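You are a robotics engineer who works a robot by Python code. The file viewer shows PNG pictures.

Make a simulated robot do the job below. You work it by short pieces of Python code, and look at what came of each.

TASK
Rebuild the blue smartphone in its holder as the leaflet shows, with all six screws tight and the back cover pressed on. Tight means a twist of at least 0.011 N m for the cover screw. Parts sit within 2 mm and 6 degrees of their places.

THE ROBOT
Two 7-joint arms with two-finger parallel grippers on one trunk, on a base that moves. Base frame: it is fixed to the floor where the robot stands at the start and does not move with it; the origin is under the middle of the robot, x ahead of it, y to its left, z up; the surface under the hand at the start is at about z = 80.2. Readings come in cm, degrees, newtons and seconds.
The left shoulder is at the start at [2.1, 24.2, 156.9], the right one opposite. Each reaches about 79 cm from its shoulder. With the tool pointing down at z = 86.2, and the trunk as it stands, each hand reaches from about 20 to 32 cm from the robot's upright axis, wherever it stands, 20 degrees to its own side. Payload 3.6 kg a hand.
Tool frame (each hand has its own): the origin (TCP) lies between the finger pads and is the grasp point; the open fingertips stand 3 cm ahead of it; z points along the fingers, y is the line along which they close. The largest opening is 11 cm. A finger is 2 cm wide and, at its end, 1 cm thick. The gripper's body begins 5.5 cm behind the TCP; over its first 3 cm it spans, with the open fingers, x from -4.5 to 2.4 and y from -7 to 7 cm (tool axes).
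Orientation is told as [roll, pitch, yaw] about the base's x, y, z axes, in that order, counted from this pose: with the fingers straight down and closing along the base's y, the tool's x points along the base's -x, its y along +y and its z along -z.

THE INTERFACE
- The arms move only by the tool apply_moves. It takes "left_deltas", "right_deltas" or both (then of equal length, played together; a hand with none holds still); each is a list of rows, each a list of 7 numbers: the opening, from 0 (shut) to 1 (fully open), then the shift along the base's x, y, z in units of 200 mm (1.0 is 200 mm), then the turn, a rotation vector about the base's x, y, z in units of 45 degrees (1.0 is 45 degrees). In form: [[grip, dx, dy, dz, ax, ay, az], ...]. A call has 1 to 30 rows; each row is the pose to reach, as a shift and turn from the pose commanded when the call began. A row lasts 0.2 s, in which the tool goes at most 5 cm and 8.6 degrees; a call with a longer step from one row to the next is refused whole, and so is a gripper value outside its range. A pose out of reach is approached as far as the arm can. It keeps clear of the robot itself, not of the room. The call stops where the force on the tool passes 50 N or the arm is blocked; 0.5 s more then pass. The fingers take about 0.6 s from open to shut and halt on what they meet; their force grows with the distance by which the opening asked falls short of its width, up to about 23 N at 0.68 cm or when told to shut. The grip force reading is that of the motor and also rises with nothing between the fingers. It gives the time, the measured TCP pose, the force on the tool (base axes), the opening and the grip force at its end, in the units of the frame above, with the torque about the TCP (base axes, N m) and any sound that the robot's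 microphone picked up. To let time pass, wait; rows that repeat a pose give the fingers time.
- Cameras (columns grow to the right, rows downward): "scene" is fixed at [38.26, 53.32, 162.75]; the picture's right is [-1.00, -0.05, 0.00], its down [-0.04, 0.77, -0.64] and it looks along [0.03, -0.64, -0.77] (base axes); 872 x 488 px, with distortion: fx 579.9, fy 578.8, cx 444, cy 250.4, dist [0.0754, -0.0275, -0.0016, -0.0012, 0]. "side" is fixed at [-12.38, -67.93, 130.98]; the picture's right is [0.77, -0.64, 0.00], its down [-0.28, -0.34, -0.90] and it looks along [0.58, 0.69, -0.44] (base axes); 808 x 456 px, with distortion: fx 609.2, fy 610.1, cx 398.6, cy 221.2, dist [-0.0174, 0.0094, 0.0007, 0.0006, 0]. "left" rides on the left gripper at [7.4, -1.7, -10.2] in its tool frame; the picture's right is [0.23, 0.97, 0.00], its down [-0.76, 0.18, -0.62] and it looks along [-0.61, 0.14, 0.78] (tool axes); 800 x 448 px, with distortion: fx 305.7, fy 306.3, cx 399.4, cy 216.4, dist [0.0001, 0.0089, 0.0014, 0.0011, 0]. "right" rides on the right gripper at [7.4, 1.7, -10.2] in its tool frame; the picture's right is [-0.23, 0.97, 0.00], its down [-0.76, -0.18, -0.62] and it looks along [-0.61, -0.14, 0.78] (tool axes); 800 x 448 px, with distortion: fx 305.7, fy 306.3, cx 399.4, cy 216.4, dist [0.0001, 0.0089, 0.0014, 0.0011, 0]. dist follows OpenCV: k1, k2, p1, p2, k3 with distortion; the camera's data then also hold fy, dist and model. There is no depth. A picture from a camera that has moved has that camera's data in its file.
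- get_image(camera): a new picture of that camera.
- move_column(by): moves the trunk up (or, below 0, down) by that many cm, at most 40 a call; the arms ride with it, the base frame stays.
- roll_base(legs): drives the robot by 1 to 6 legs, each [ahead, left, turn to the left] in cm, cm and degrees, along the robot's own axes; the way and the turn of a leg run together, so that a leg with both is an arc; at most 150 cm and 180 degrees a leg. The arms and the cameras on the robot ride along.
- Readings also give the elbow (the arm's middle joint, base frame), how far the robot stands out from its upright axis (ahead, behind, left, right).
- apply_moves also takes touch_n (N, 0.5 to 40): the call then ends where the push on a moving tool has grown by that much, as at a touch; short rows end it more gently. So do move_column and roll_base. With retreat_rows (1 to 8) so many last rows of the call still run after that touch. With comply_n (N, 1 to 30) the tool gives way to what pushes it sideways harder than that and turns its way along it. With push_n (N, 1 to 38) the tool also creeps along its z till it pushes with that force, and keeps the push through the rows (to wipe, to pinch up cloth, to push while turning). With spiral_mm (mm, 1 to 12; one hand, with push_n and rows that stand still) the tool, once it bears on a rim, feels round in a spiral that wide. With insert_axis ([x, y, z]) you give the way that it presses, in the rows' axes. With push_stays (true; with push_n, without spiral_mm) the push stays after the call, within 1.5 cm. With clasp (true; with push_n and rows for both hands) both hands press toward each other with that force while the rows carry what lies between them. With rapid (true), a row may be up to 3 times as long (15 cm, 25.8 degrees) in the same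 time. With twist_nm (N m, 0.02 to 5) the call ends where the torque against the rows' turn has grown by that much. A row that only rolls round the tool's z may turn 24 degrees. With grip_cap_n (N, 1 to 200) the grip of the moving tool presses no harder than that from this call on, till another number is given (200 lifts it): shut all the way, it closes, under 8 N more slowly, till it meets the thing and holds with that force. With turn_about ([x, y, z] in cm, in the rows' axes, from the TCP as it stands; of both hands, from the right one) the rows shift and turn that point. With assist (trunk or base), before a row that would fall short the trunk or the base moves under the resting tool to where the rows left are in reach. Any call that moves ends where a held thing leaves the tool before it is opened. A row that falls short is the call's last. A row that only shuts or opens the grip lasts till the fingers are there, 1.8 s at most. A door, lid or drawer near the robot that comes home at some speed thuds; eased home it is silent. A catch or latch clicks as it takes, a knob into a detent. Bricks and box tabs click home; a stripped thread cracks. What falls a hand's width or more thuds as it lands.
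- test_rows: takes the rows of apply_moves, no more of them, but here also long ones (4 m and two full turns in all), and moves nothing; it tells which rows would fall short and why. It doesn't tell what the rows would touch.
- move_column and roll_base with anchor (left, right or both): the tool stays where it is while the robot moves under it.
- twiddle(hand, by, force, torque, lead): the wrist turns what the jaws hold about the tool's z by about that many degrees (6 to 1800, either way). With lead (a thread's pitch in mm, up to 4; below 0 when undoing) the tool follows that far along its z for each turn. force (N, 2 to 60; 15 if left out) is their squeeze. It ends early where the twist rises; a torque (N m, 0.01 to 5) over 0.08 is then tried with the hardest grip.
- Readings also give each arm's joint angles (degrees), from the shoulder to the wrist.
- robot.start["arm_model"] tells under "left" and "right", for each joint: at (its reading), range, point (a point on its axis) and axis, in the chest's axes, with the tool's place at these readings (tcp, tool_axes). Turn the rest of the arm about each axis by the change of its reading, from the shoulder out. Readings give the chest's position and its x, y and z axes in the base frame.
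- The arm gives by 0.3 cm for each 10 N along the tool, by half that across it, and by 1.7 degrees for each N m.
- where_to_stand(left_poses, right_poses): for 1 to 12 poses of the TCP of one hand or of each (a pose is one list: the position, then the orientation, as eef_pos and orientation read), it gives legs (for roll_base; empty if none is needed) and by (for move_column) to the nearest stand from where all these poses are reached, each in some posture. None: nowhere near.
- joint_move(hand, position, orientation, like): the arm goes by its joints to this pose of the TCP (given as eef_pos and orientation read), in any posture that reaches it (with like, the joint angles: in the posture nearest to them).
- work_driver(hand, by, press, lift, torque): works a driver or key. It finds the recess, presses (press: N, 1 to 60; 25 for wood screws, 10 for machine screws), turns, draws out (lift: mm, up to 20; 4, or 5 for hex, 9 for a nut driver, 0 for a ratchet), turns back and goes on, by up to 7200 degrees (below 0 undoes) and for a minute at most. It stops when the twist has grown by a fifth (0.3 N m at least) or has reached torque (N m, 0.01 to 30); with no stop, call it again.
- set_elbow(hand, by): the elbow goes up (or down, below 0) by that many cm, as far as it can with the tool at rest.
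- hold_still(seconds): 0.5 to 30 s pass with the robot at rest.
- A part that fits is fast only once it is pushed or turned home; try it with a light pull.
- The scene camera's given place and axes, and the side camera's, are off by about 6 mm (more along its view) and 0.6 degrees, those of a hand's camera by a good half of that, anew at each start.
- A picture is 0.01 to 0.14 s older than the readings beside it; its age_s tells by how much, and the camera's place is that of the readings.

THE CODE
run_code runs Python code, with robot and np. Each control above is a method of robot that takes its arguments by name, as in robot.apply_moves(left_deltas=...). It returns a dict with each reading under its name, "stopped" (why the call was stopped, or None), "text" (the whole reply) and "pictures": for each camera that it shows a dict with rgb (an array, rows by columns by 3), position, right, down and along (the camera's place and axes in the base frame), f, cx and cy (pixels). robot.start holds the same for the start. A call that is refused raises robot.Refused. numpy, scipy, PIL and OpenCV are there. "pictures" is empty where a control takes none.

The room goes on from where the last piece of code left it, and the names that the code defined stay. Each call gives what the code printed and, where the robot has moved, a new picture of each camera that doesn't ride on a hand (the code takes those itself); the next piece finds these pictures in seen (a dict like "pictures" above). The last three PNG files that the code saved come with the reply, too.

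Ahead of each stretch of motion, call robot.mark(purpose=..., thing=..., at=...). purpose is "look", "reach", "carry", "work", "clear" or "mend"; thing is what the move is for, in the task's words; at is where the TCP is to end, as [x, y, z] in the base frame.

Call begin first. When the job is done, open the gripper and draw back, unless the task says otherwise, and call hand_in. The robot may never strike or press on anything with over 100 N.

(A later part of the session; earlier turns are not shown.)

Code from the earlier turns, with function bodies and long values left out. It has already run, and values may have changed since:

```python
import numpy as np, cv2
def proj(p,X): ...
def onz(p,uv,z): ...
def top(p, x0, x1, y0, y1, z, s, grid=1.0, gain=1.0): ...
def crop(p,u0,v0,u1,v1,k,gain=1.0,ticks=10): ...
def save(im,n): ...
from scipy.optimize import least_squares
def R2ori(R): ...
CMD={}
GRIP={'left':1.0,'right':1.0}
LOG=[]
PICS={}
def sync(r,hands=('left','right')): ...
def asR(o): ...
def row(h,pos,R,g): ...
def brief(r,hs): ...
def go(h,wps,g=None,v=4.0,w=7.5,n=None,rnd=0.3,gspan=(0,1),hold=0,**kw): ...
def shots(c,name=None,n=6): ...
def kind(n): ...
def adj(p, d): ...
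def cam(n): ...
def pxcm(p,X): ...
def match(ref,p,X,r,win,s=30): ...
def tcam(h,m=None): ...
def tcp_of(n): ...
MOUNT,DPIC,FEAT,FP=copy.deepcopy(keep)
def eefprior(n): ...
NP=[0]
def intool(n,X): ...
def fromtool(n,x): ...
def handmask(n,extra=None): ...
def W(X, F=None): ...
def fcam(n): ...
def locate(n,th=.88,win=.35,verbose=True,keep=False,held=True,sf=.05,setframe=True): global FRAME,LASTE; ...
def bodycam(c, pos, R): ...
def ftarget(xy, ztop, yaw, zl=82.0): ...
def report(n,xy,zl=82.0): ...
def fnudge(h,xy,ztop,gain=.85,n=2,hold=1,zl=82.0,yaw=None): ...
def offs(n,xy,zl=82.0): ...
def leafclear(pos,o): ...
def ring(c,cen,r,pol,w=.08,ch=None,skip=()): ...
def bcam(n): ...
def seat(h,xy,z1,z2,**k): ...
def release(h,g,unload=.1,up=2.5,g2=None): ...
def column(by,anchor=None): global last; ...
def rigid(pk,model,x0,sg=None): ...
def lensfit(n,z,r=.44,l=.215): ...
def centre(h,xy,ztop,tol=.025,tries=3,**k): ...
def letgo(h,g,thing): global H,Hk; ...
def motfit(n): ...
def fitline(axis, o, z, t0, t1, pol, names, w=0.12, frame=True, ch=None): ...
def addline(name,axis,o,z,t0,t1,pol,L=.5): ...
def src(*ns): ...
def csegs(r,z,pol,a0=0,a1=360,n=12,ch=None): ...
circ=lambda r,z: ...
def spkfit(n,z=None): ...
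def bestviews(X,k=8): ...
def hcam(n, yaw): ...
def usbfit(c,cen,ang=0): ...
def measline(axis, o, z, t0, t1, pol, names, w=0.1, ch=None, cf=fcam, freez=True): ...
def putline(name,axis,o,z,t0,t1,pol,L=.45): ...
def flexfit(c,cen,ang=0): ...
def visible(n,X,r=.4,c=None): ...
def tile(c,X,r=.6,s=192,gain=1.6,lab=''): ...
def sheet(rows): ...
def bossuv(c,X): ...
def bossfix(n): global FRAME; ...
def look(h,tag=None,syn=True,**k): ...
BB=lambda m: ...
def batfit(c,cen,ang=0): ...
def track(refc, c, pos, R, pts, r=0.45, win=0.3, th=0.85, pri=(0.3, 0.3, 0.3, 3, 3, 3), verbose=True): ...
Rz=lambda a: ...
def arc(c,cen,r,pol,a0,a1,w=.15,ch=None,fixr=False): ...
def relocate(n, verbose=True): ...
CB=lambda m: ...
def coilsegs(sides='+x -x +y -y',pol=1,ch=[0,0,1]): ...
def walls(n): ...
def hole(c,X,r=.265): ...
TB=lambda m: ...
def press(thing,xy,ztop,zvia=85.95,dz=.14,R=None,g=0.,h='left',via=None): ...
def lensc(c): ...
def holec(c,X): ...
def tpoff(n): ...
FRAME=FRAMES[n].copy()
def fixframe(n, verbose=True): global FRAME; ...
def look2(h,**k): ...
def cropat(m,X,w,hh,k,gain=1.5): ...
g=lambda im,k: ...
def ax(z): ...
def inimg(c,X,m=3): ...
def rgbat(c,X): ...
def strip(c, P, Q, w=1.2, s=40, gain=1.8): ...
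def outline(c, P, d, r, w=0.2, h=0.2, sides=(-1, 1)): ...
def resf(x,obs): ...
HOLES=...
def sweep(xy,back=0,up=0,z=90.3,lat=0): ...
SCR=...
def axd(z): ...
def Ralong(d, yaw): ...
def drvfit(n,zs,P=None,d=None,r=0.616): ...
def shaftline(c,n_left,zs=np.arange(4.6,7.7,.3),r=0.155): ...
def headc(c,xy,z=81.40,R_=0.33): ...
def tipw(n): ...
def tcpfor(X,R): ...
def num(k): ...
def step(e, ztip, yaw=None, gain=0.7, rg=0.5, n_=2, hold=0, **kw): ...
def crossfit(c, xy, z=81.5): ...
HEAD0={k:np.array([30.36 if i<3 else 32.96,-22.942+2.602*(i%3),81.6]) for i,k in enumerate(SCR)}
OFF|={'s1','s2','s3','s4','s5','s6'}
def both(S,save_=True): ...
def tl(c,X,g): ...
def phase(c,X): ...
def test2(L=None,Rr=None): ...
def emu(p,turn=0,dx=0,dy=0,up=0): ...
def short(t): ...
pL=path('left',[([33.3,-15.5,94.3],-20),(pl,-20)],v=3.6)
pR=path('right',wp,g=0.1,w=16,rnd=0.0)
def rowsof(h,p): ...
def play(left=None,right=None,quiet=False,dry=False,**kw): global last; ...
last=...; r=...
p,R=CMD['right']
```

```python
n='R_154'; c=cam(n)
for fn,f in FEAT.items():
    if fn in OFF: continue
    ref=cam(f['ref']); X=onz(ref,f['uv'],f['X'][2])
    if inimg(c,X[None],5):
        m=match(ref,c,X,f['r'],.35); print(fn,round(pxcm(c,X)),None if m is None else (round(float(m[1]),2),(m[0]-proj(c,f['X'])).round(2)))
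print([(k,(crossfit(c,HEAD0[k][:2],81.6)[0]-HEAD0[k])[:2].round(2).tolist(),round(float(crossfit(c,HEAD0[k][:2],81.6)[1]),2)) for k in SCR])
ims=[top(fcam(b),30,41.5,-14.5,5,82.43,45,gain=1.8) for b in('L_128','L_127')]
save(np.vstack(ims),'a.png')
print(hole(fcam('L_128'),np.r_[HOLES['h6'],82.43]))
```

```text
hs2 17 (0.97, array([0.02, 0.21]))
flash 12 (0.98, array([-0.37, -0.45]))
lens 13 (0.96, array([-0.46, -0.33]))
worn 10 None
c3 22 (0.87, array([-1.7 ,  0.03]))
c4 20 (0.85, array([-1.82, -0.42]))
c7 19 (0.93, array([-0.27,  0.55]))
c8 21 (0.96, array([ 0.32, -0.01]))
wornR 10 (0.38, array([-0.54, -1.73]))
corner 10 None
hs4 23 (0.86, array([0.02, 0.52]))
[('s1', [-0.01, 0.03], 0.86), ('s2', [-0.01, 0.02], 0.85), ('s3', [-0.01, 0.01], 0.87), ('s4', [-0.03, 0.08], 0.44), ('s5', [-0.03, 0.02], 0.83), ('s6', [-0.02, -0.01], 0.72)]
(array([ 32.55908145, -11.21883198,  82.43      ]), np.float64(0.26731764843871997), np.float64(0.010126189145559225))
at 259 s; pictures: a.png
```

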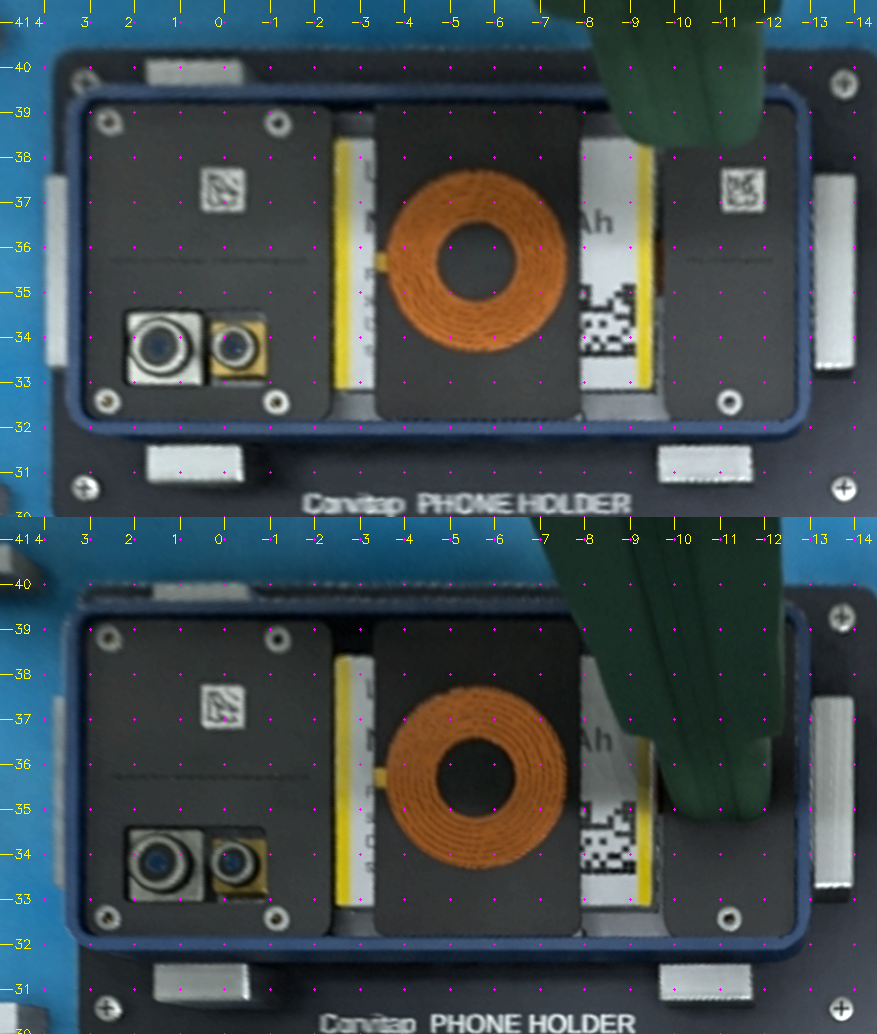

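```python
def tripts(ob):
    vs=np.array([(P-o)/np.linalg.norm(P-o) for o,P,px in ob]); dens=(np.exp(-(np.linalg.norm(vs[:,None]-vs[None],axis=2)/.15)**2)).sum(1); w=np.ones(len(ob))
    for it in range(5):
        A=np.zeros((3,3)); bb=np.zeros(3)
        for (o,P,px),v,dn,wi in zip(ob,vs,dens,w):
            M=(np.eye(3)-np.outer(v,v))*wi*px**2/dn; A+=M; bb+=M@o
        A[2,2]+=20; bb[2]+=20*82.43
        Y=np.linalg.solve(A,bb); rs=np.array([(o+(P-o)*(Y[2]-o[2])/(P[2]-o[2])-Y)[:2] for o,P,px in ob]); w=1/(1+(np.linalg.norm(rs,axis=1)/.03)**2)
    return Y,np.median(np.linalg.norm(rs,axis=1)),len(ob)
pics=[b for b in PICS if b[:2]=='L_' and num(b)>=118]
for k,v in HOLES.items():
    ob=[]
    for b in pics:
        if k in('h5','h6') and num(b)<126: continue
        c=fcam(b); X=np.r_[v,82.43]
        if not inimg(c,X[None],10) or pxcm(c,X)<11 or not visible(b,X): continue
        try: P,r_,rms=hole(c,X)
        except Exception: continue
        if abs(r_-.265)<.04 and rms<.025: ob.append((c['position'],P,pxcm(c,X)))
    print(k,tripts(ob), np.median([o[1] for o in ob],0).round(3))
print(FRAME)
```

```text
h1 (array([38.76867772,  2.49686394, 82.42183254]), np.float64(0.013888046402887537), 2) [38.773  2.497 82.43 ]
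h2 (array([32.57099768,  2.54184602, 82.4798759 ]), np.float64(0.028017699965108438), 10) [32.586  2.613 82.43 ]
h3 (array([38.75493027, -1.23264627, 82.46974286]), np.float64(0.028983986393718606), 8) [38.759 -1.171 82.43 ]
h4 (array([32.55257554, -1.18717385, 82.47460998]), np.float64(0.018892456542496758), 16) [32.569 -1.132 82.43 ]
h5 (array([ 38.75990616, -11.20958966,  82.44650586]), np.float64(0.004615277495369755), 4) [ 38.764 -11.202  82.43 ]
h6 (array([ 32.56727926, -11.21460896,  82.43118708]), np.float64(0.005038428189732697), 17) [ 32.57  -11.213  82.43 ]
[ 0.035 -0.005  0.     0.     0.    -0.04 ]
at 259 s; pictures: none, as the robot has not moved
```

```python
def solvepose(n,X,U,sg,quiet=False):
    h=kind(n); pr=eefprior(n)/2; X=np.array(X); U=np.array(U); sg=np.array(sg)[:,None]
    def res(d,k):
        e=(proj(adj(PICS[n],MOUNT[h]+d),X)-U)/sg; a=np.linalg.norm(e,axis=1,keepdims=True)/k
        return np.r_[(e*np.sqrt(np.log1p(a*a/2)*2/(a*a+1e-9))).ravel(),(d-pr)/([.06]*3+[.07]*3)]
    d=DPIC.get(n,pr).copy()
    for k in(8,1): d=least_squares(res,d,args=(k,)).x
    DPIC[n]=d; return np.linalg.norm(proj(cam(n),X)-U,axis=1)
def isfree(n,c,X,r,mask):
    P=X+np.array([[a*r,b*r,0] for a in(-1,0,1) for b in(-1,0,1)])
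    if not inimg(c,P,3): return False
    uv=np.round(proj(c,P)).astype(int); return not mask[uv[:,1],uv[:,0]].any()
GONE=set(); SET={}
def loc3(n,LM=(),world=True,th=0.85,heads=False,verbose=True):
    DPIC[n]=eefprior(n)/2; mask=handmask(n)
    for it in range(2):
        c=cam(n); X=[];U=[];sg=[];nm=[]
        L=[(k,f,1.0) for k,f in LM.items()] if LM else []
        if world: L+=[(k,f,2.0) for k,f in FEAT.items() if k not in OFF and k not in('c3','c4')]
        for k,f,wk in L:
            if f['ref']==n or k in GONE: continue
            ref=cam(f['ref']); P=onz(ref,f['uv'],f['X'][2])
            if not isfree(n,c,P,f['r']*.8,mask) or pxcm(c,P)<7: continue
            m=match(ref,c,P,f['r'],.35 if it==0 else .2)
            if m and m[1]>th: X.append(f['X']);U.append(m[0]);sg.append(wk*.13*max(1,pxcm(c,P)/pxcm(ref,P))*(1+(1-m[1])*10));nm.append(k)
        if heads:
            for k in SCR:
                if k in GONE or k=='s6' or not isfree(n,c,HEAD0[k],.25,mask): continue
                P,q=crossfit(c,HEAD0[k][:2],81.6)
                if q>.7: X.append(HEAD0[k]);U.append(proj(c,P));sg.append(.25);nm.append(k)
        e=solvepose(n,X,U,sg)
    p,R=tcp_of(n)
    if verbose: print(n,'TCP',p.round(3),np.round(R2ori(R),2).tolist(),'cmd',PICS[n]['cmd'][0].round(2),'| %d marks, med %.2f max %.2f (%s)'%(len(e),np.median(e),e.max(),nm[int(e.argmax())]))
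    return p,R
def look3(h,LM=(),syn=True,k=2,**kw):
    NP[0]+=1; n=h[0].upper()+'_%d'%NP[0]; p=shots(h,n,k); p['hand']=h
    pose=loc3(n,LM,**kw)
    if syn: CMD[h]=pose
    return n
def mkmap(ref,items):
    c=cam(ref); mask=handmask(ref); M={}
    for k,X,r in items:
        X=np.array(X,float)
        if isfree(ref,c,X,r*.9,mask): M[k]=dict(ref=ref,uv=proj(c,X),X=X,r=r)
    return M
CMD['right']=loc3('R_154',heads=True)
def frameitems():
    it=[('w'+k[1],W([v[0],v[1],82.43]),.42) for k,v in HOLES.items()]
    it+=[('qrT',W([37.3,0.03,82.44]),.65),('qrB',W([37.3,-11.52,82.44]),.65),('coilc',W([35.657,-5.625,82.51]),1.2),('ln1',W([33.77,1.363,82.58]),.55),('ln2',W([33.77,-.281,82.58]),.5),('tab',W([35.66,-3.55,82.5]),.5)]
    return it
WITEMS=[('y%d'%i,[x,y,81.32],.55) for i,(x,y) in enumerate([(33.85,-16.75),(29.5,-16.75),(33.85,-24),(29.5,-24)])]+[(k,HEAD0[k],.4) for k in SCR]+[('sthole',[40.22,-19.28,84.78],.45)]+[('m'+k,FEAT[k]['X'],FEAT[k]['r']) for k in FEAT if k not in OFF]
MAPB=mkmap('R_154',WITEMS+frameitems()); print(list(MAPB))
c=cam('R_154')
for k in SCR: print(k,crossfit(c,HEAD0[k][:2],81.6))
save(np.hstack([cropat('R_154',HEAD0['s6'],40,40,8,1.0),cropat('R_154',np.array([40.22,-19.28,84.78]),40,40,8,1.5)]),'a.png')
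print(onz(c,[513,218],84.78))
```

```text
R_154 TCP [ 32.644 -19.5    88.411] [-0.26, 0.12, -45.27] cmd [ 32.77 -19.55  88.42] | 8 marks, med 0.34 max 0.75 (c7)
['y0', 'y1', 'y3', 's1', 's2', 's3', 's6', 'sthole', 'mhs2', 'mc3', 'mc4', 'mc7', 'mc8', 'mcorner', 'w5', 'qrB']
s1 (array([ 30.36 , -22.932,  81.6  ]), np.float32(0.85924035))
s2 (array([ 30.36, -20.34,  81.6 ]), np.float32(0.85048884))
s3 (array([ 30.36 , -17.738,  81.6  ]), np.float32(0.87342805))
s4 (array([ 32.95 , -22.882,  81.6  ]), np.float32(0.4366773))
s5 (array([ 32.95, -20.34,  81.6 ]), np.float32(0.83229595))
s6 (array([ 32.95 , -17.758,  81.6  ]), np.float32(0.7239013))
[ 40.13000215 -19.32065954  84.78      ]
at 259 s; pictures: a.png
```

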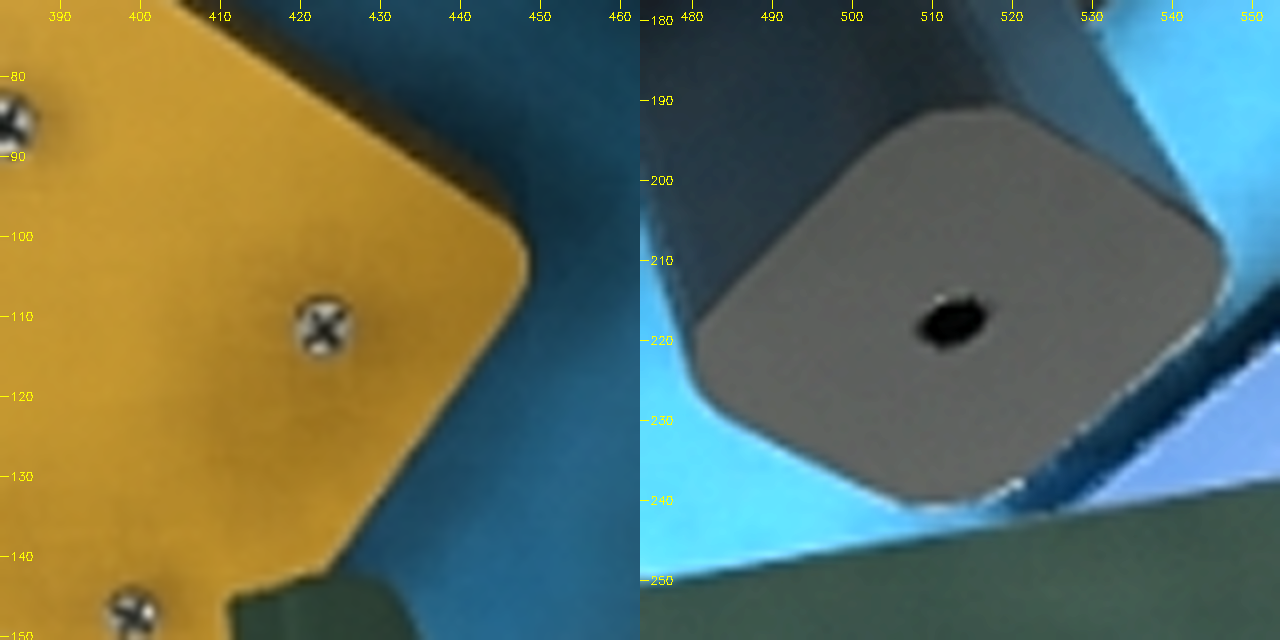

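```python
MAPB['sthole'].update(uv=np.array([512.7,217.7])); MAPB['sthole']['X']=onz(cam('R_154'),MAPB['sthole']['uv'],84.7)
YS=315; RS=asR(YS); FT=3.03
def ftip(n,z=FT): return fromtool(n,[0,0,z])
def rstep(e,z,gain=.7,n_=2,hold=0,g=None,pt=None,**kw):
    p,R=CMD['right']; t=p+R@np.array([0,0,FT] if pt is None else pt)
    return go('right',[(p+np.r_[gain*np.asarray(e)[:2],z-t[2]],R)],n=n_,hold=hold,g=g,**kw)
S=np.array([32.95,-17.755,81.6])
r=go('right',[(S+[0,0,FT+1.3],RS),(S+[0,0,FT+0.3],RS)],v=1.5,grip_cap_n=200)
n=look3('right',MAPB)
print('tips',ftip(n).round(3),'screw in tool',intool(n,S).round(3))
save(np.hstack([cropat(n,S,45,40,8,1.5)]),'a.png')
```

```text
right t 260.0 pos [32.71, -17.82, 84.85] ori [0.0, -0.1, -44.9] F [-0.2, 0.2, -0.4] gap 1.14 gF 0.1 q [5, 19, -45, 116, 149, 128, -137]
  >> right joints allow a turn about the tool's z of: [80.0, -50.0]
R_155 TCP [ 32.781 -17.731  84.916] [0.06, -0.12, -44.83] cmd [ 32.95 -17.76  84.93] | 14 marks, med 0.24 max 0.62 (c7)
tips [ 32.788 -17.734  81.886] screw in tool [-0.129  0.099  3.316]
at 260 s; pictures: scene, side, a.png
```

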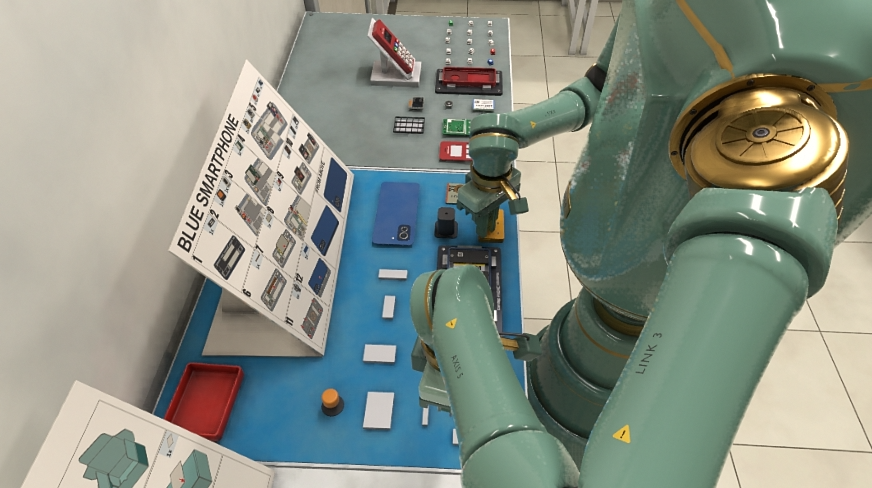

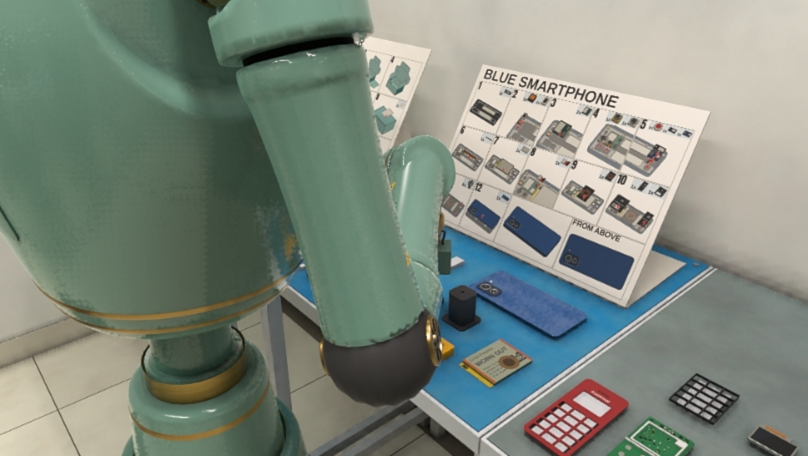

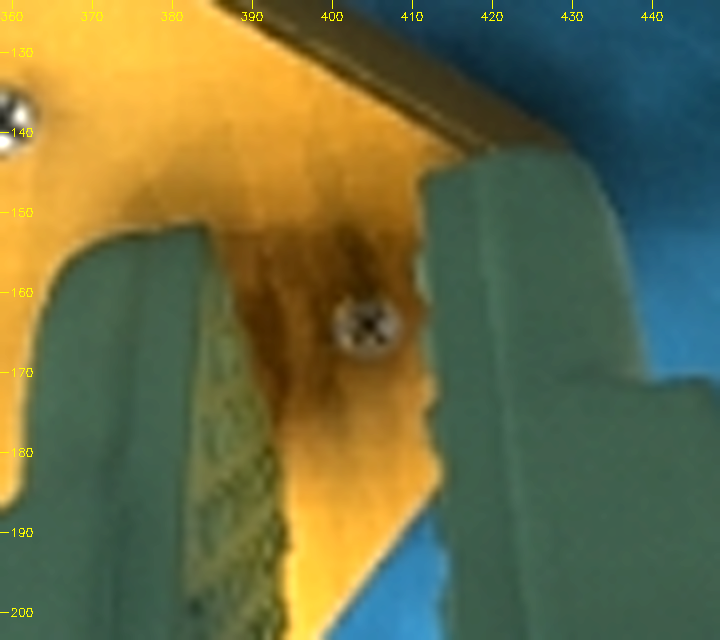

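```python
p,R=CMD['right']
print(play(right=[(p,Rz(-a)@R,0.1) for a in range(20,301,20)],dry=True))
print(crossfit(cam(n),S[:2],81.6))
r=rstep(S-ftip(n),81.46,gain=.8,n_=2,g=0.065)
n=look3('right',MAPB)
print('tips',ftip(n).round(3),'screw in tool',intool(n,S).round(3),crossfit(cam(n),S[:2],81.6))
save(np.hstack([cropat(n,S,45,40,8,1.5)]),'a.png')
```

```text
every row is in reach
(array([ 32.95 , -17.755,  81.6  ]), np.float32(0.6809676))
  right t 260.8 pos [33.06, -17.81, 84.52] ori [0.0, -0.1, -44.9] F [0.6, -0.2, -0.1] gap 0.67 gF 0.0 q [5, 19, -44, 114, 149, 127, -137]
  >> right joints allow a turn about the tool's z of: [80.0, -50.0]
R_156 TCP [ 33.023 -17.771  84.493] [0.02, -0.06, -44.86] cmd [ 32.91 -17.75  84.49] | 13 marks, med 0.22 max 0.69 (c8)
tips [ 33.026 -17.773  81.463] screw in tool [ 0.066 -0.041  2.893] (array([ 32.93 , -17.745,  81.6  ]), np.float32(0.39300564))
at 261 s; pictures: scene, side, a.png
```

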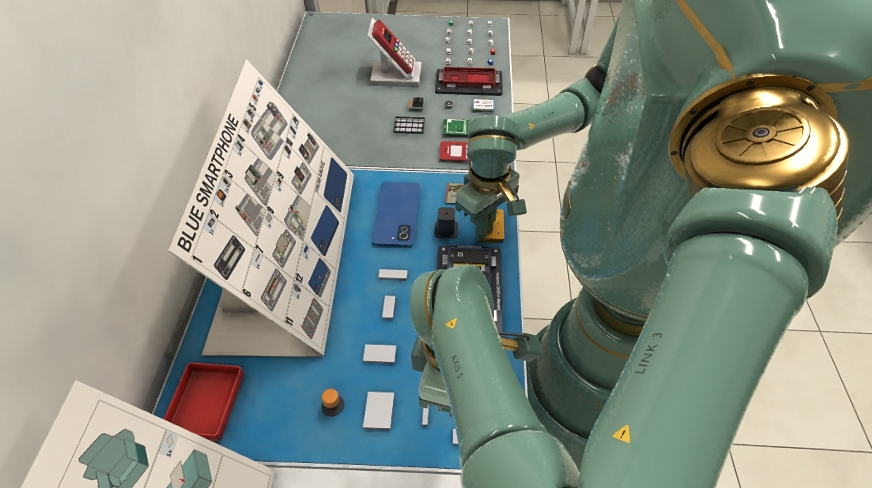

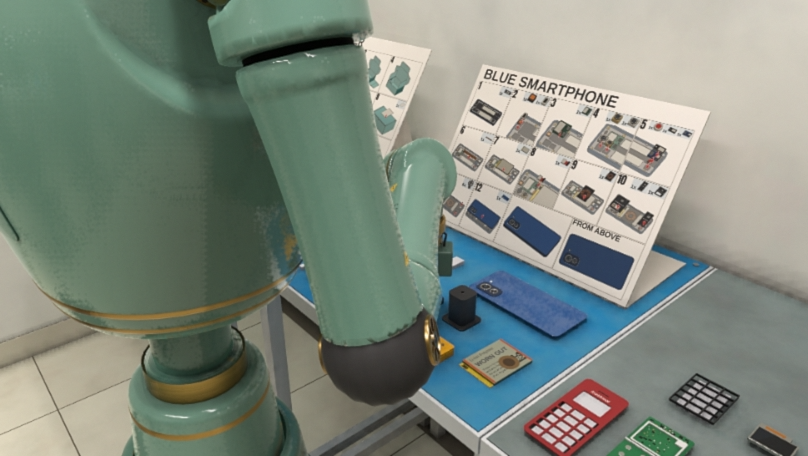

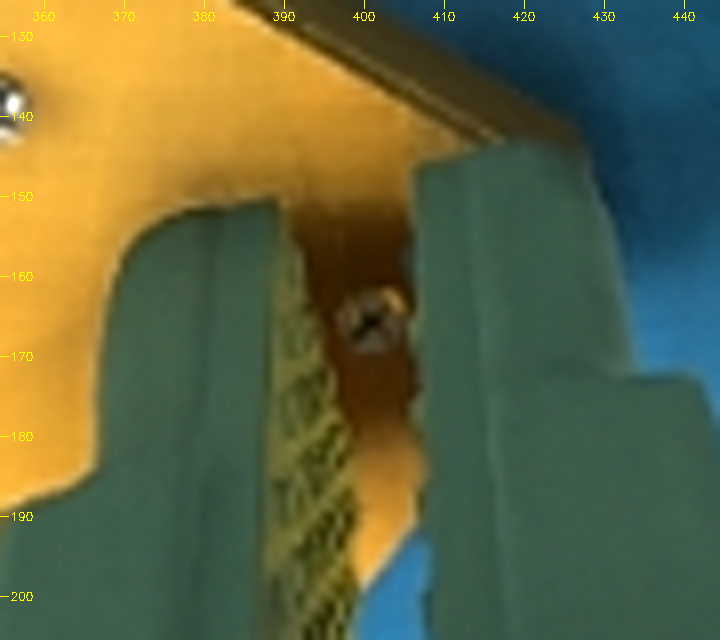

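```python
p,R=CMD['right']; e=(S-ftip(n))*[.5,.5,0]
r=play(right=[(p+e,R,0.065)]+[(p+e,R,0.0)]*4,grip_cap_n=12)
n=look3('right',MAPB)
print('tips',ftip(n).round(3),'screw in tool',intool(n,S).round(3))
save(np.hstack([cropat(n,S,25,25,14,1.8)]),'a.png')
```

```text
right t 261.9 pos [32.92, -17.79, 84.54] ori [0.0, -0.1, -44.9] F [-0.8, -1.1, 2.0] gap 0.28 gF 13.4 q [5, 19, -44, 114, 149, 127, -137]
  >> left_mean force: [0.23, 0.15, -0.46]
  >> right_mean force: [-0.67, -0.03, 1.63]
  >> right joints allow a turn about the tool's z of: [80.0, -50.0]
R_157 TCP [ 32.991 -17.776  84.567] [-0.04, -0.09, -44.84] cmd [ 32.98 -17.76  84.49] | 14 marks, med 0.18 max 0.61 (c8)
tips [ 32.993 -17.781  81.537] screw in tool [ 0.048 -0.012  2.967]
at 262 s; pictures: scene, side, a.png
```

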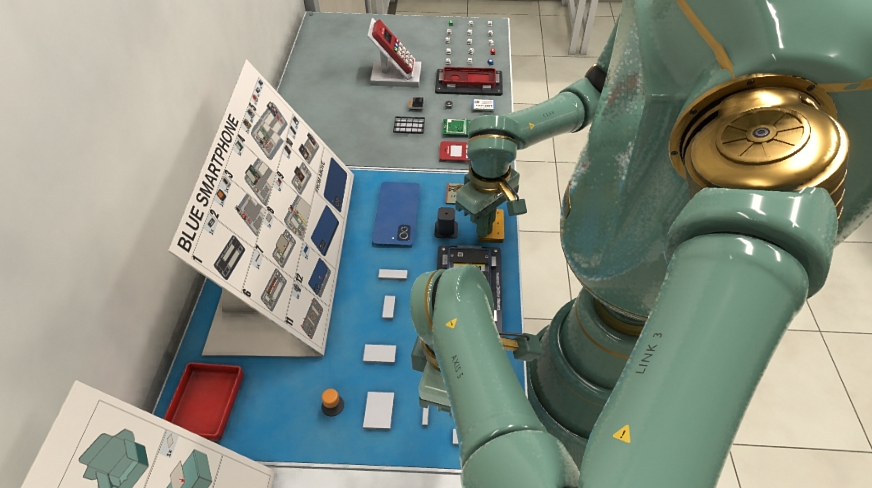

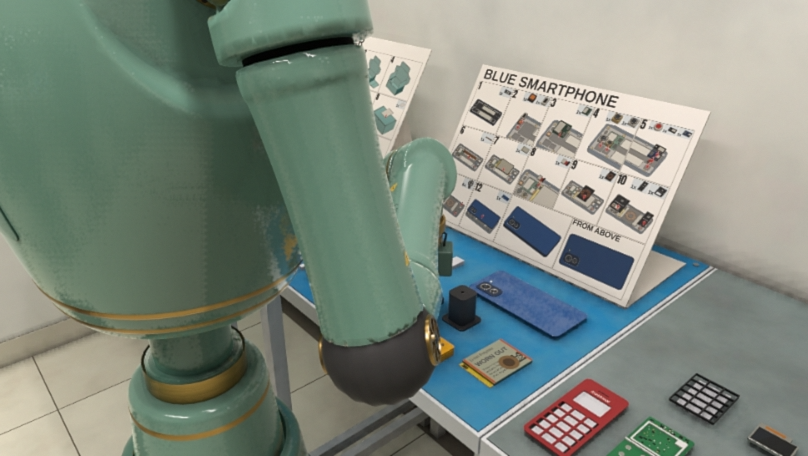

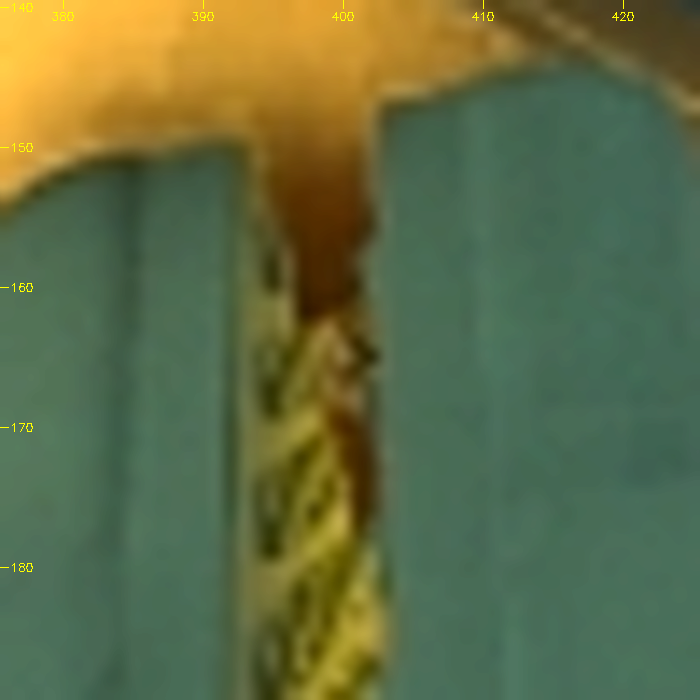

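```python
robot.mark(purpose='mend',thing='deeper hold on the first screw',at=[32.95,-17.76,84.43])
p,R=CMD['right']; e=(S-ftip(n))*[.5,.5,0]
r=play(right=[(p,R,0.065)]+[(p+e+[0,0,-.10],R,0.065)]*2)
n=look3('right',MAPB)
print('tips',ftip(n).round(3),'screw in tool',intool(n,S).round(3))
save(np.hstack([cropat(n,S,25,25,14,1.8)]),'a.png')
```

```text
right t 263.1 pos [32.94, -17.9, 84.48] ori [-0.1, -0.1, -44.9] F [0.3, -0.1, 0.2] gap 0.76 gF 0.1 q [5, 19, -44, 114, 149, 127, -137]
  >> right joints allow a turn about the tool's z of: [80.0, -50.0]
R_158 TCP [ 32.978 -17.689  84.426] [-0.1, -0.04, -44.83] cmd [ 32.97 -17.76  84.47] | 15 marks, med 0.24 max 0.70 (c11)
tips [ 32.976 -17.694  81.396] screw in tool [-0.025 -0.062  2.826]
at 263 s; pictures: scene, side, a.png
```

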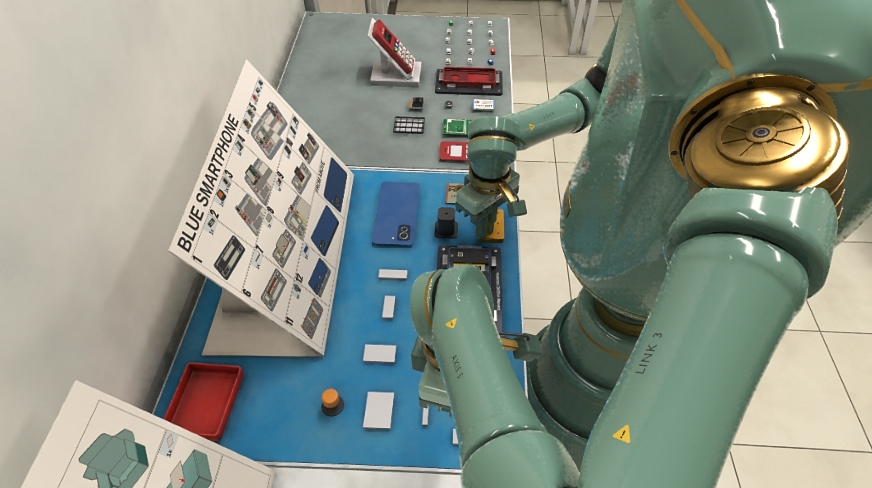

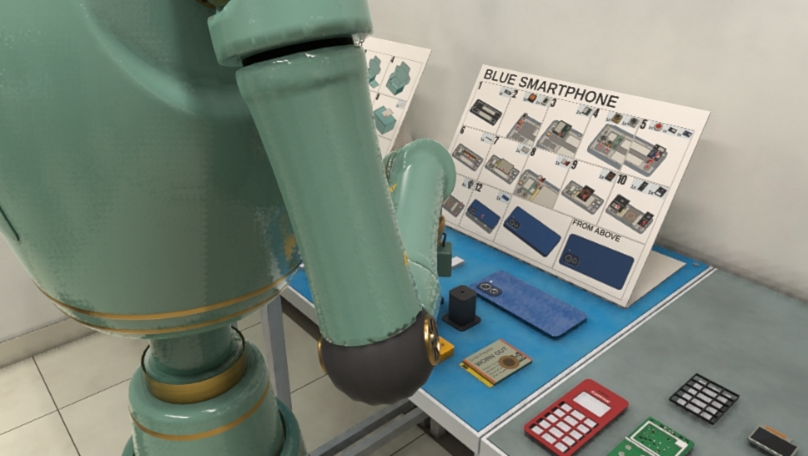

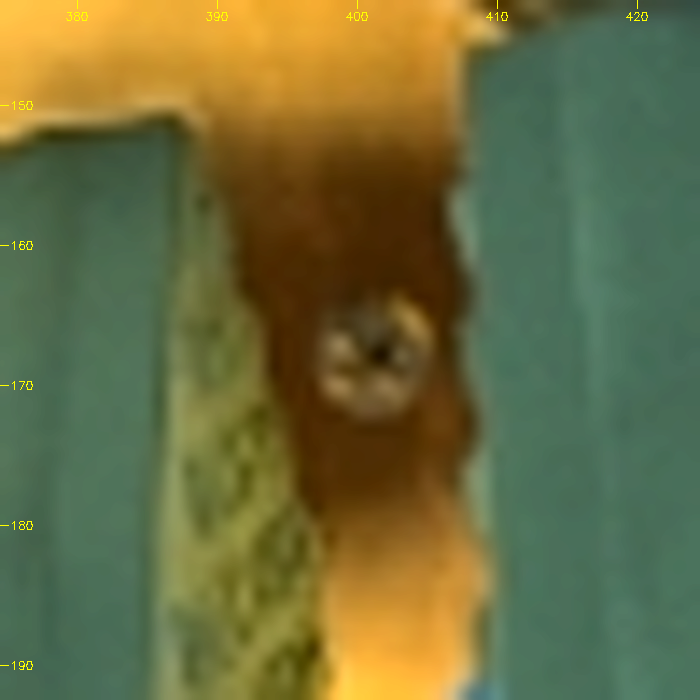

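```python
Hh=onz(cam(n),[401.2,168.0],81.58); print(Hh.round(3),intool(n,Hh).round(3))
p,R=CMD['right']; e=(Hh-ftip(n))*[.5,.5,0]
r=play(right=[(p+e,R,0.012)]*4)
n=look3('right',MAPB)
print('tips',ftip(n).round(3),'screw in tool',intool(n,Hh).round(3))
save(np.hstack([cropat(n,S,25,25,14,1.8)]),'a.png')
```

```text
[ 32.954 -17.732  81.58 ] [-0.011 -0.043  2.846]
  right t 264.2 pos [32.93, -17.92, 84.47] ori [-0.2, 0.0, -44.9] F [-0.8, -0.4, 1.4] gap 0.32 gF 12.0 q [5, 19, -44, 114, 149, 127, -137]
  >> left_mean force: [0.0, -0.08, -0.07]
  >> right_mean force: [-0.66, -0.39, 1.36]
  >> right joints allow a turn about the tool's z of: [80.0, -50.0]
R_159 TCP [ 32.982 -17.711  84.428] [-0.16, 0.01, -44.85] cmd [ 32.97 -17.71  84.43] | 15 marks, med 0.23 max 0.72 (c11)
tips [ 32.975 -17.716  81.398] screw in tool [ 0.004 -0.027  2.848]
at 264 s; pictures: scene, side, a.png
```

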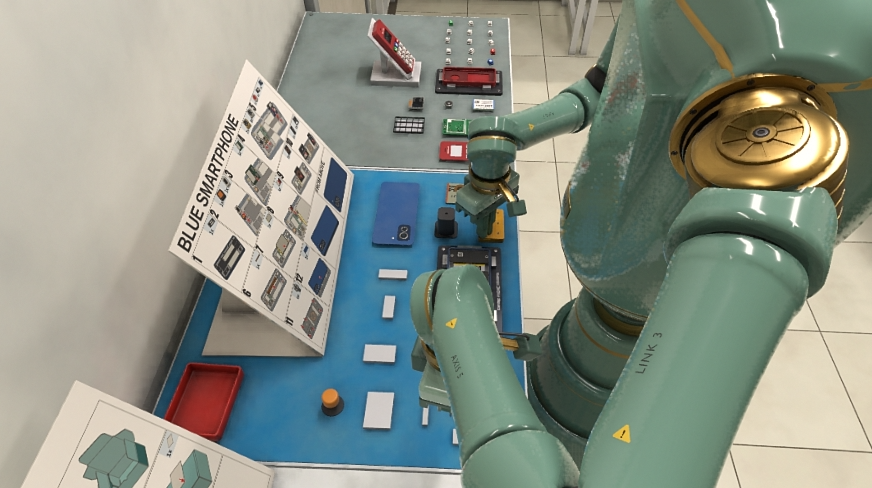

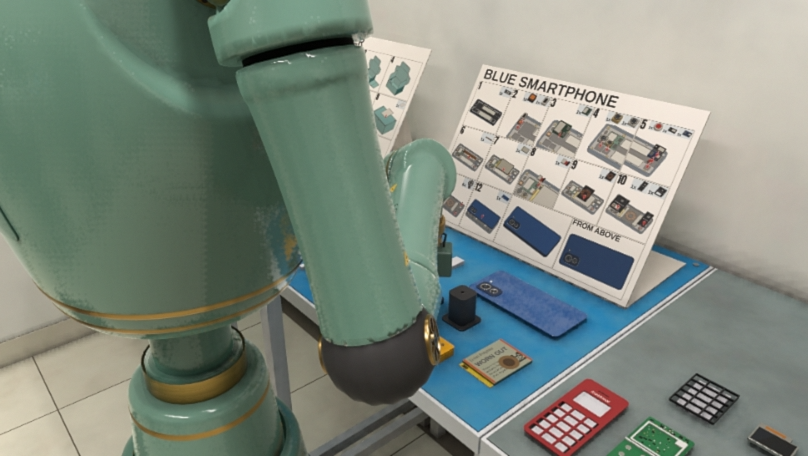

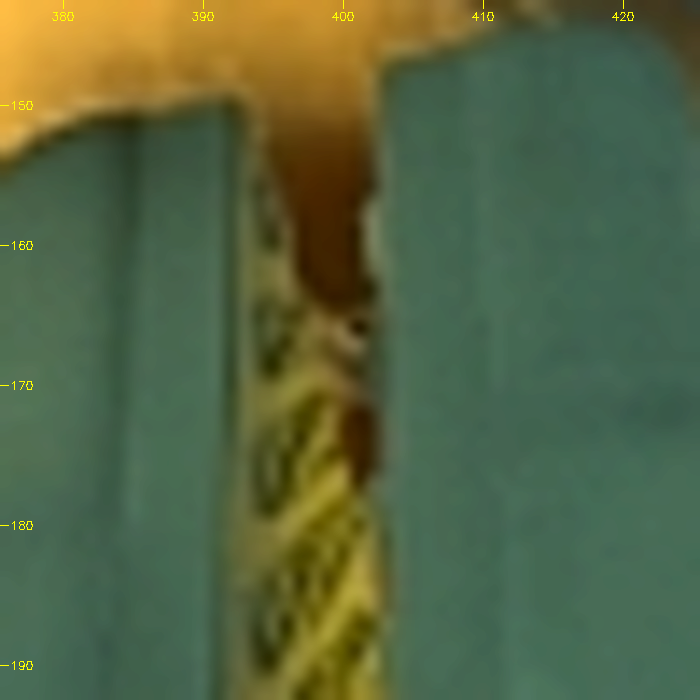

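```python
GONE|={'s6'}
HB=W(np.r_[HOLES['h6'][0],-11.215,82.43]); print(HB)
robot.mark(purpose='carry',thing='first screw to the bottom plate',at=(HB+[0,0,3.3]).round(2).tolist())
p,R=CMD['right']
r=go('right',[(p+[0,0,1.2],R),(p+[0,1.5,3.2],RS),(HB+[0,0,FT+3.0],RS)],v=1.8,rnd=.25)
n=look3('right',MAPB,k=6)
save(PICS[n]['rgb'],'a.png')
save(np.hstack([crop(PICS[n],380,125,420,185,14,1.8)]),'b.png')
tc=tcam('right')
for z in(2.85,3.03,3.3,3.5,3.7): print(z,proj(tc,np.array([[0,0,z],[0.1,0,z],[0,-.1,z]])).round(1).tolist())
```

```text
[ 32.59055715 -11.21782028  82.43      ]
  right t 266.2 pos [32.62, -11.43, 88.41] ori [-0.1, 0.0, -45.2] F [0.0, 0.3, 0.4] gap 0.32 gF 12.5 q [13, 13, -56, 116, 142, 141, -134]
  >> right joints allow a turn about the tool's z of: [80.0, -60.0]
R_160 TCP [ 32.633 -11.332  88.446] [0.03, 0.05, -45.18] cmd [ 32.59 -11.22  88.46] | 15 marks, med 0.19 max 0.53 (c10)
2.85 [[402.0, 167.6], [401.5, 165.8], [400.0, 168.0]]
3.03 [[402.0, 165.8], [401.5, 164.0], [400.0, 166.2]]
3.3 [[401.9, 163.1], [401.5, 161.4], [400.0, 163.5]]
3.5 [[401.9, 161.2], [401.4, 159.4], [400.0, 161.6]]
3.7 [[401.8, 159.3], [401.4, 157.6], [399.9, 159.7]]
at 266 s; pictures: scene, side, a.png, b.png
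```

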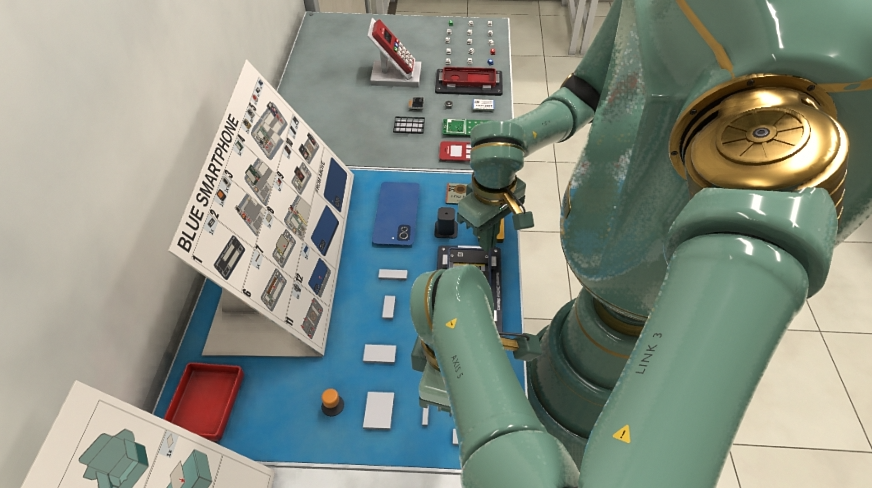

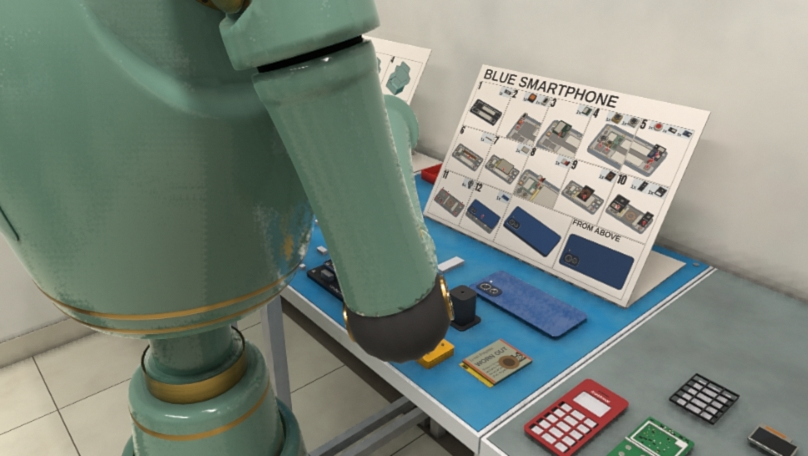

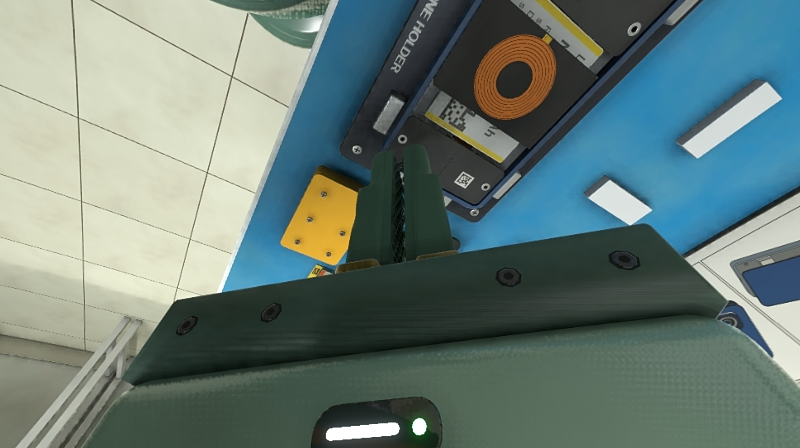

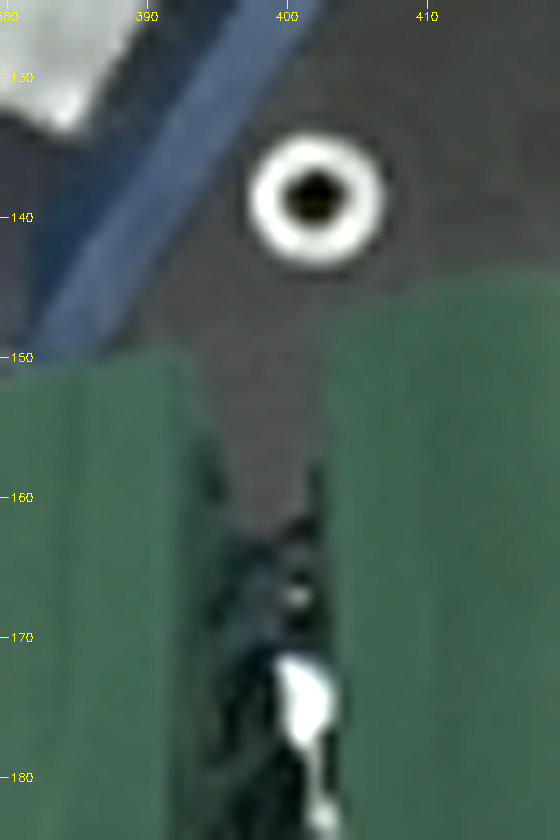

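```python
p_=shots('right','tmp',24); c6=dict(cam(n)); c6['rgb']=p_['rgb']
a=crop(p_,390,150,412,176,32,3.0,2)
for z,col in((2.83,(255,0,0)),(3.23,(0,255,0)),(3.43,(0,160,255))):
    rr=.19 if z<3 else .1
    P=np.array([[rr*np.cos(t),rr*np.sin(t),z] for t in np.linspace(0,2*np.pi,24,endpoint=False)])
    for u,v in proj(tc,P): cv2.circle(a,(int((u-390+.5)*32),int((v-150+.5)*32)),2,col,-1)
save(np.hstack([crop(p_,390,150,412,176,32,3.0,2),a]),'a.png')
for k in('h6','h5','h3'): print(k,hole(c6,W(np.r_[HOLES[k],82.43])))
print(ring(c6,W([35.657,-5.625,82.51]),0.88,1,ch=0) if True else '')
```

```text
h6 (array([ 32.62654987, -11.25136193,  82.43      ]), np.float64(0.2615138436751869), np.float64(0.008631222352066967))
h5 (array([ 38.80007557, -11.23680855,  82.43      ]), np.float64(0.2710733288207814), np.float64(0.016707300424823105))
h3 (array([38.83217418, -1.21833927, 82.43      ]), np.float64(0.26634093930057934), np.float64(0.0790707343868298))
Traceback (most recent call last):
  File "code246", line 9, in <module>
    print(ring(c6,W([35.657,-5.625,82.51]),0.88,1,ch=0) if True else '')
          ~~~~^^^^^^^^^^^^^^^^^^^^^^^^^^^^^^^^^^^^^^^^^
  File "code67", line 14, in ring
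    P_,g=edge(c,m-d*r*.1,m+d*r*.1,pol,w,ch,1)[0]; A.append([nn[0],nn[1],1]); b.append((P_-m)@nn)
         ~~~~^^^^^^^^^^^^^^^^^^^^^^^^^^^^^^^^
ValueError: matmul: Input operand 1 does not have enough dimensions (has 0, gufunc core with signature (n?,k),(k,m?)->(n?,m?) requires 1)
at 266 s; pictures: a.png
```

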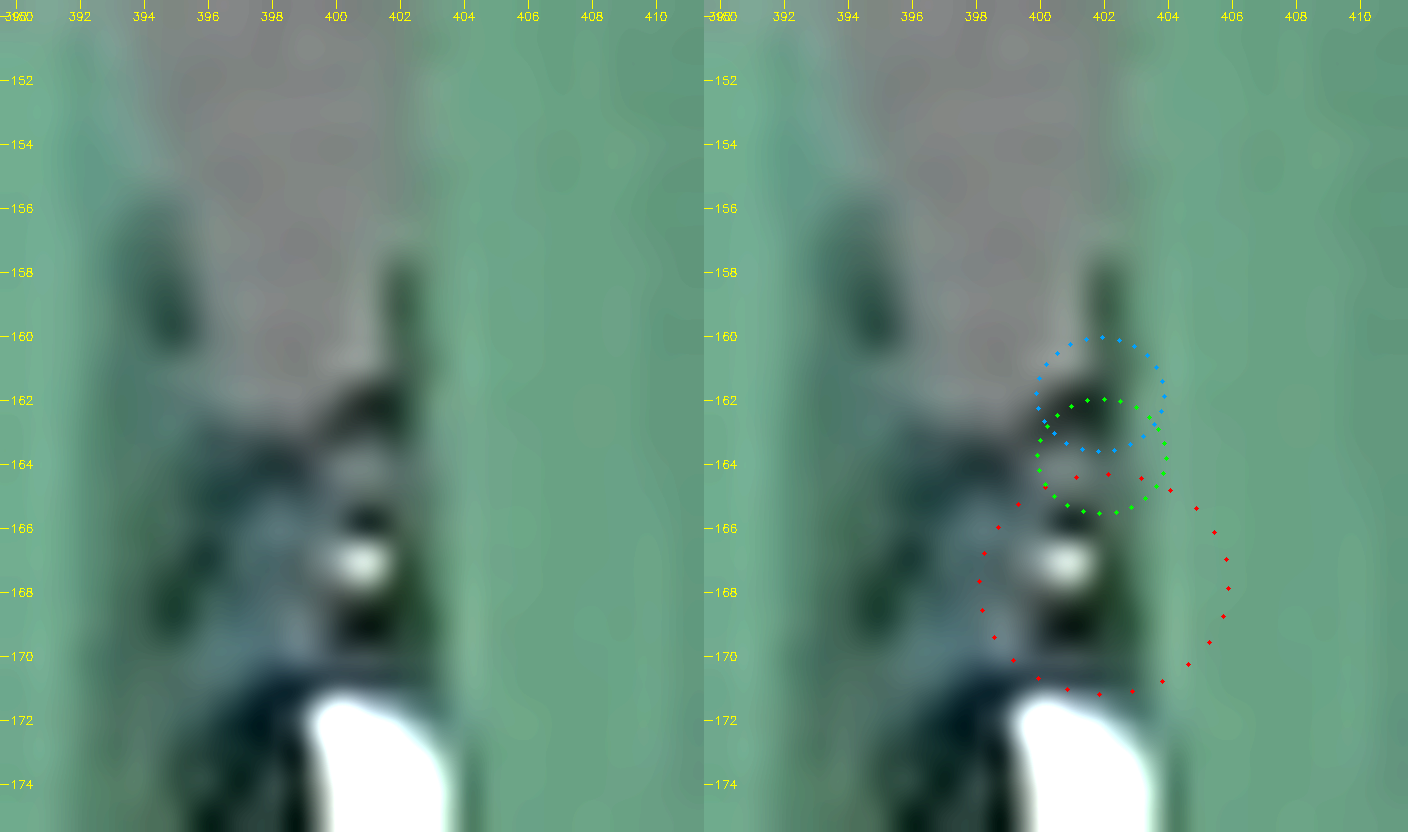

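```python
PICS[n]['rgb']=p_['rgb']
def holemap(n):
    it=WITEMS+frameitems()+[('batq',W([34.35,-8.45,82.4]),.6),('baty',W([33.0,-9.35,82.4]),.4),('baty2',W([38.3,-9.35,82.4]),.4),('baty3',W([33.0,-2.65,82.4]),.4),('baty4',W([38.3,-2.65,82.4]),.4)]
    it=[a for a in it if a[0] not in GONE and a[0]!='sthole']
    return mkmap(n,it)
MAP6=holemap(n); print(list(MAP6))
HX=hole(cam(n),HB)[0]; print(HX)
ST=np.array([0,0,3.31])
p,R=CMD['right']
r=rstep(HX-fromtool(n,ST),82.75,gain=.7,n_=5,pt=ST)
n=look3('right',MAP6,world=False)
def rep(n):
    t=fromtool(n,ST); e=HX-t; print('screw tip',t.round(3),'e',e[:2].round(3),'fingertips z %.3f'%ftip(n)[2]); return e
e=rep(n)
save(np.hstack([crop(PICS[n],380,135,420,185,14,2.2)]),'a.png')
```

```text
['y1', 'y3', 's1', 's2', 's3', 'mhs2', 'mc2', 'mc3', 'mc4', 'mt4', 'mt5', 'mhs4', 'mc10', 'mc11', 'w3', 'w5', 'coilc', 'tab', 'batq', 'baty', 'baty2', 'baty4']
[ 32.62654988 -11.25136193  82.43      ]
  right t 267.3 pos [32.59, -11.29, 86.14] ori [-0.1, 0.1, -45.2] F [-0.6, -0.2, -0.1] gap 0.32 gF 11.7 q [10, 12, -53, 112, 143, 134, -133]
  >> right joints allow a turn about the tool's z of: [60.0, -60.0]
R_161 TCP [ 32.648 -11.179  86.091] [0.03, 0.08, -45.19] cmd [ 32.63 -11.28  86.06] | 16 marks, med 0.06 max 0.95 (mc2)
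screw tip [ 32.645 -11.175  82.781] e [-0.019 -0.077] fingertips z 83.061
at 267 s; pictures: scene, side, a.png
```

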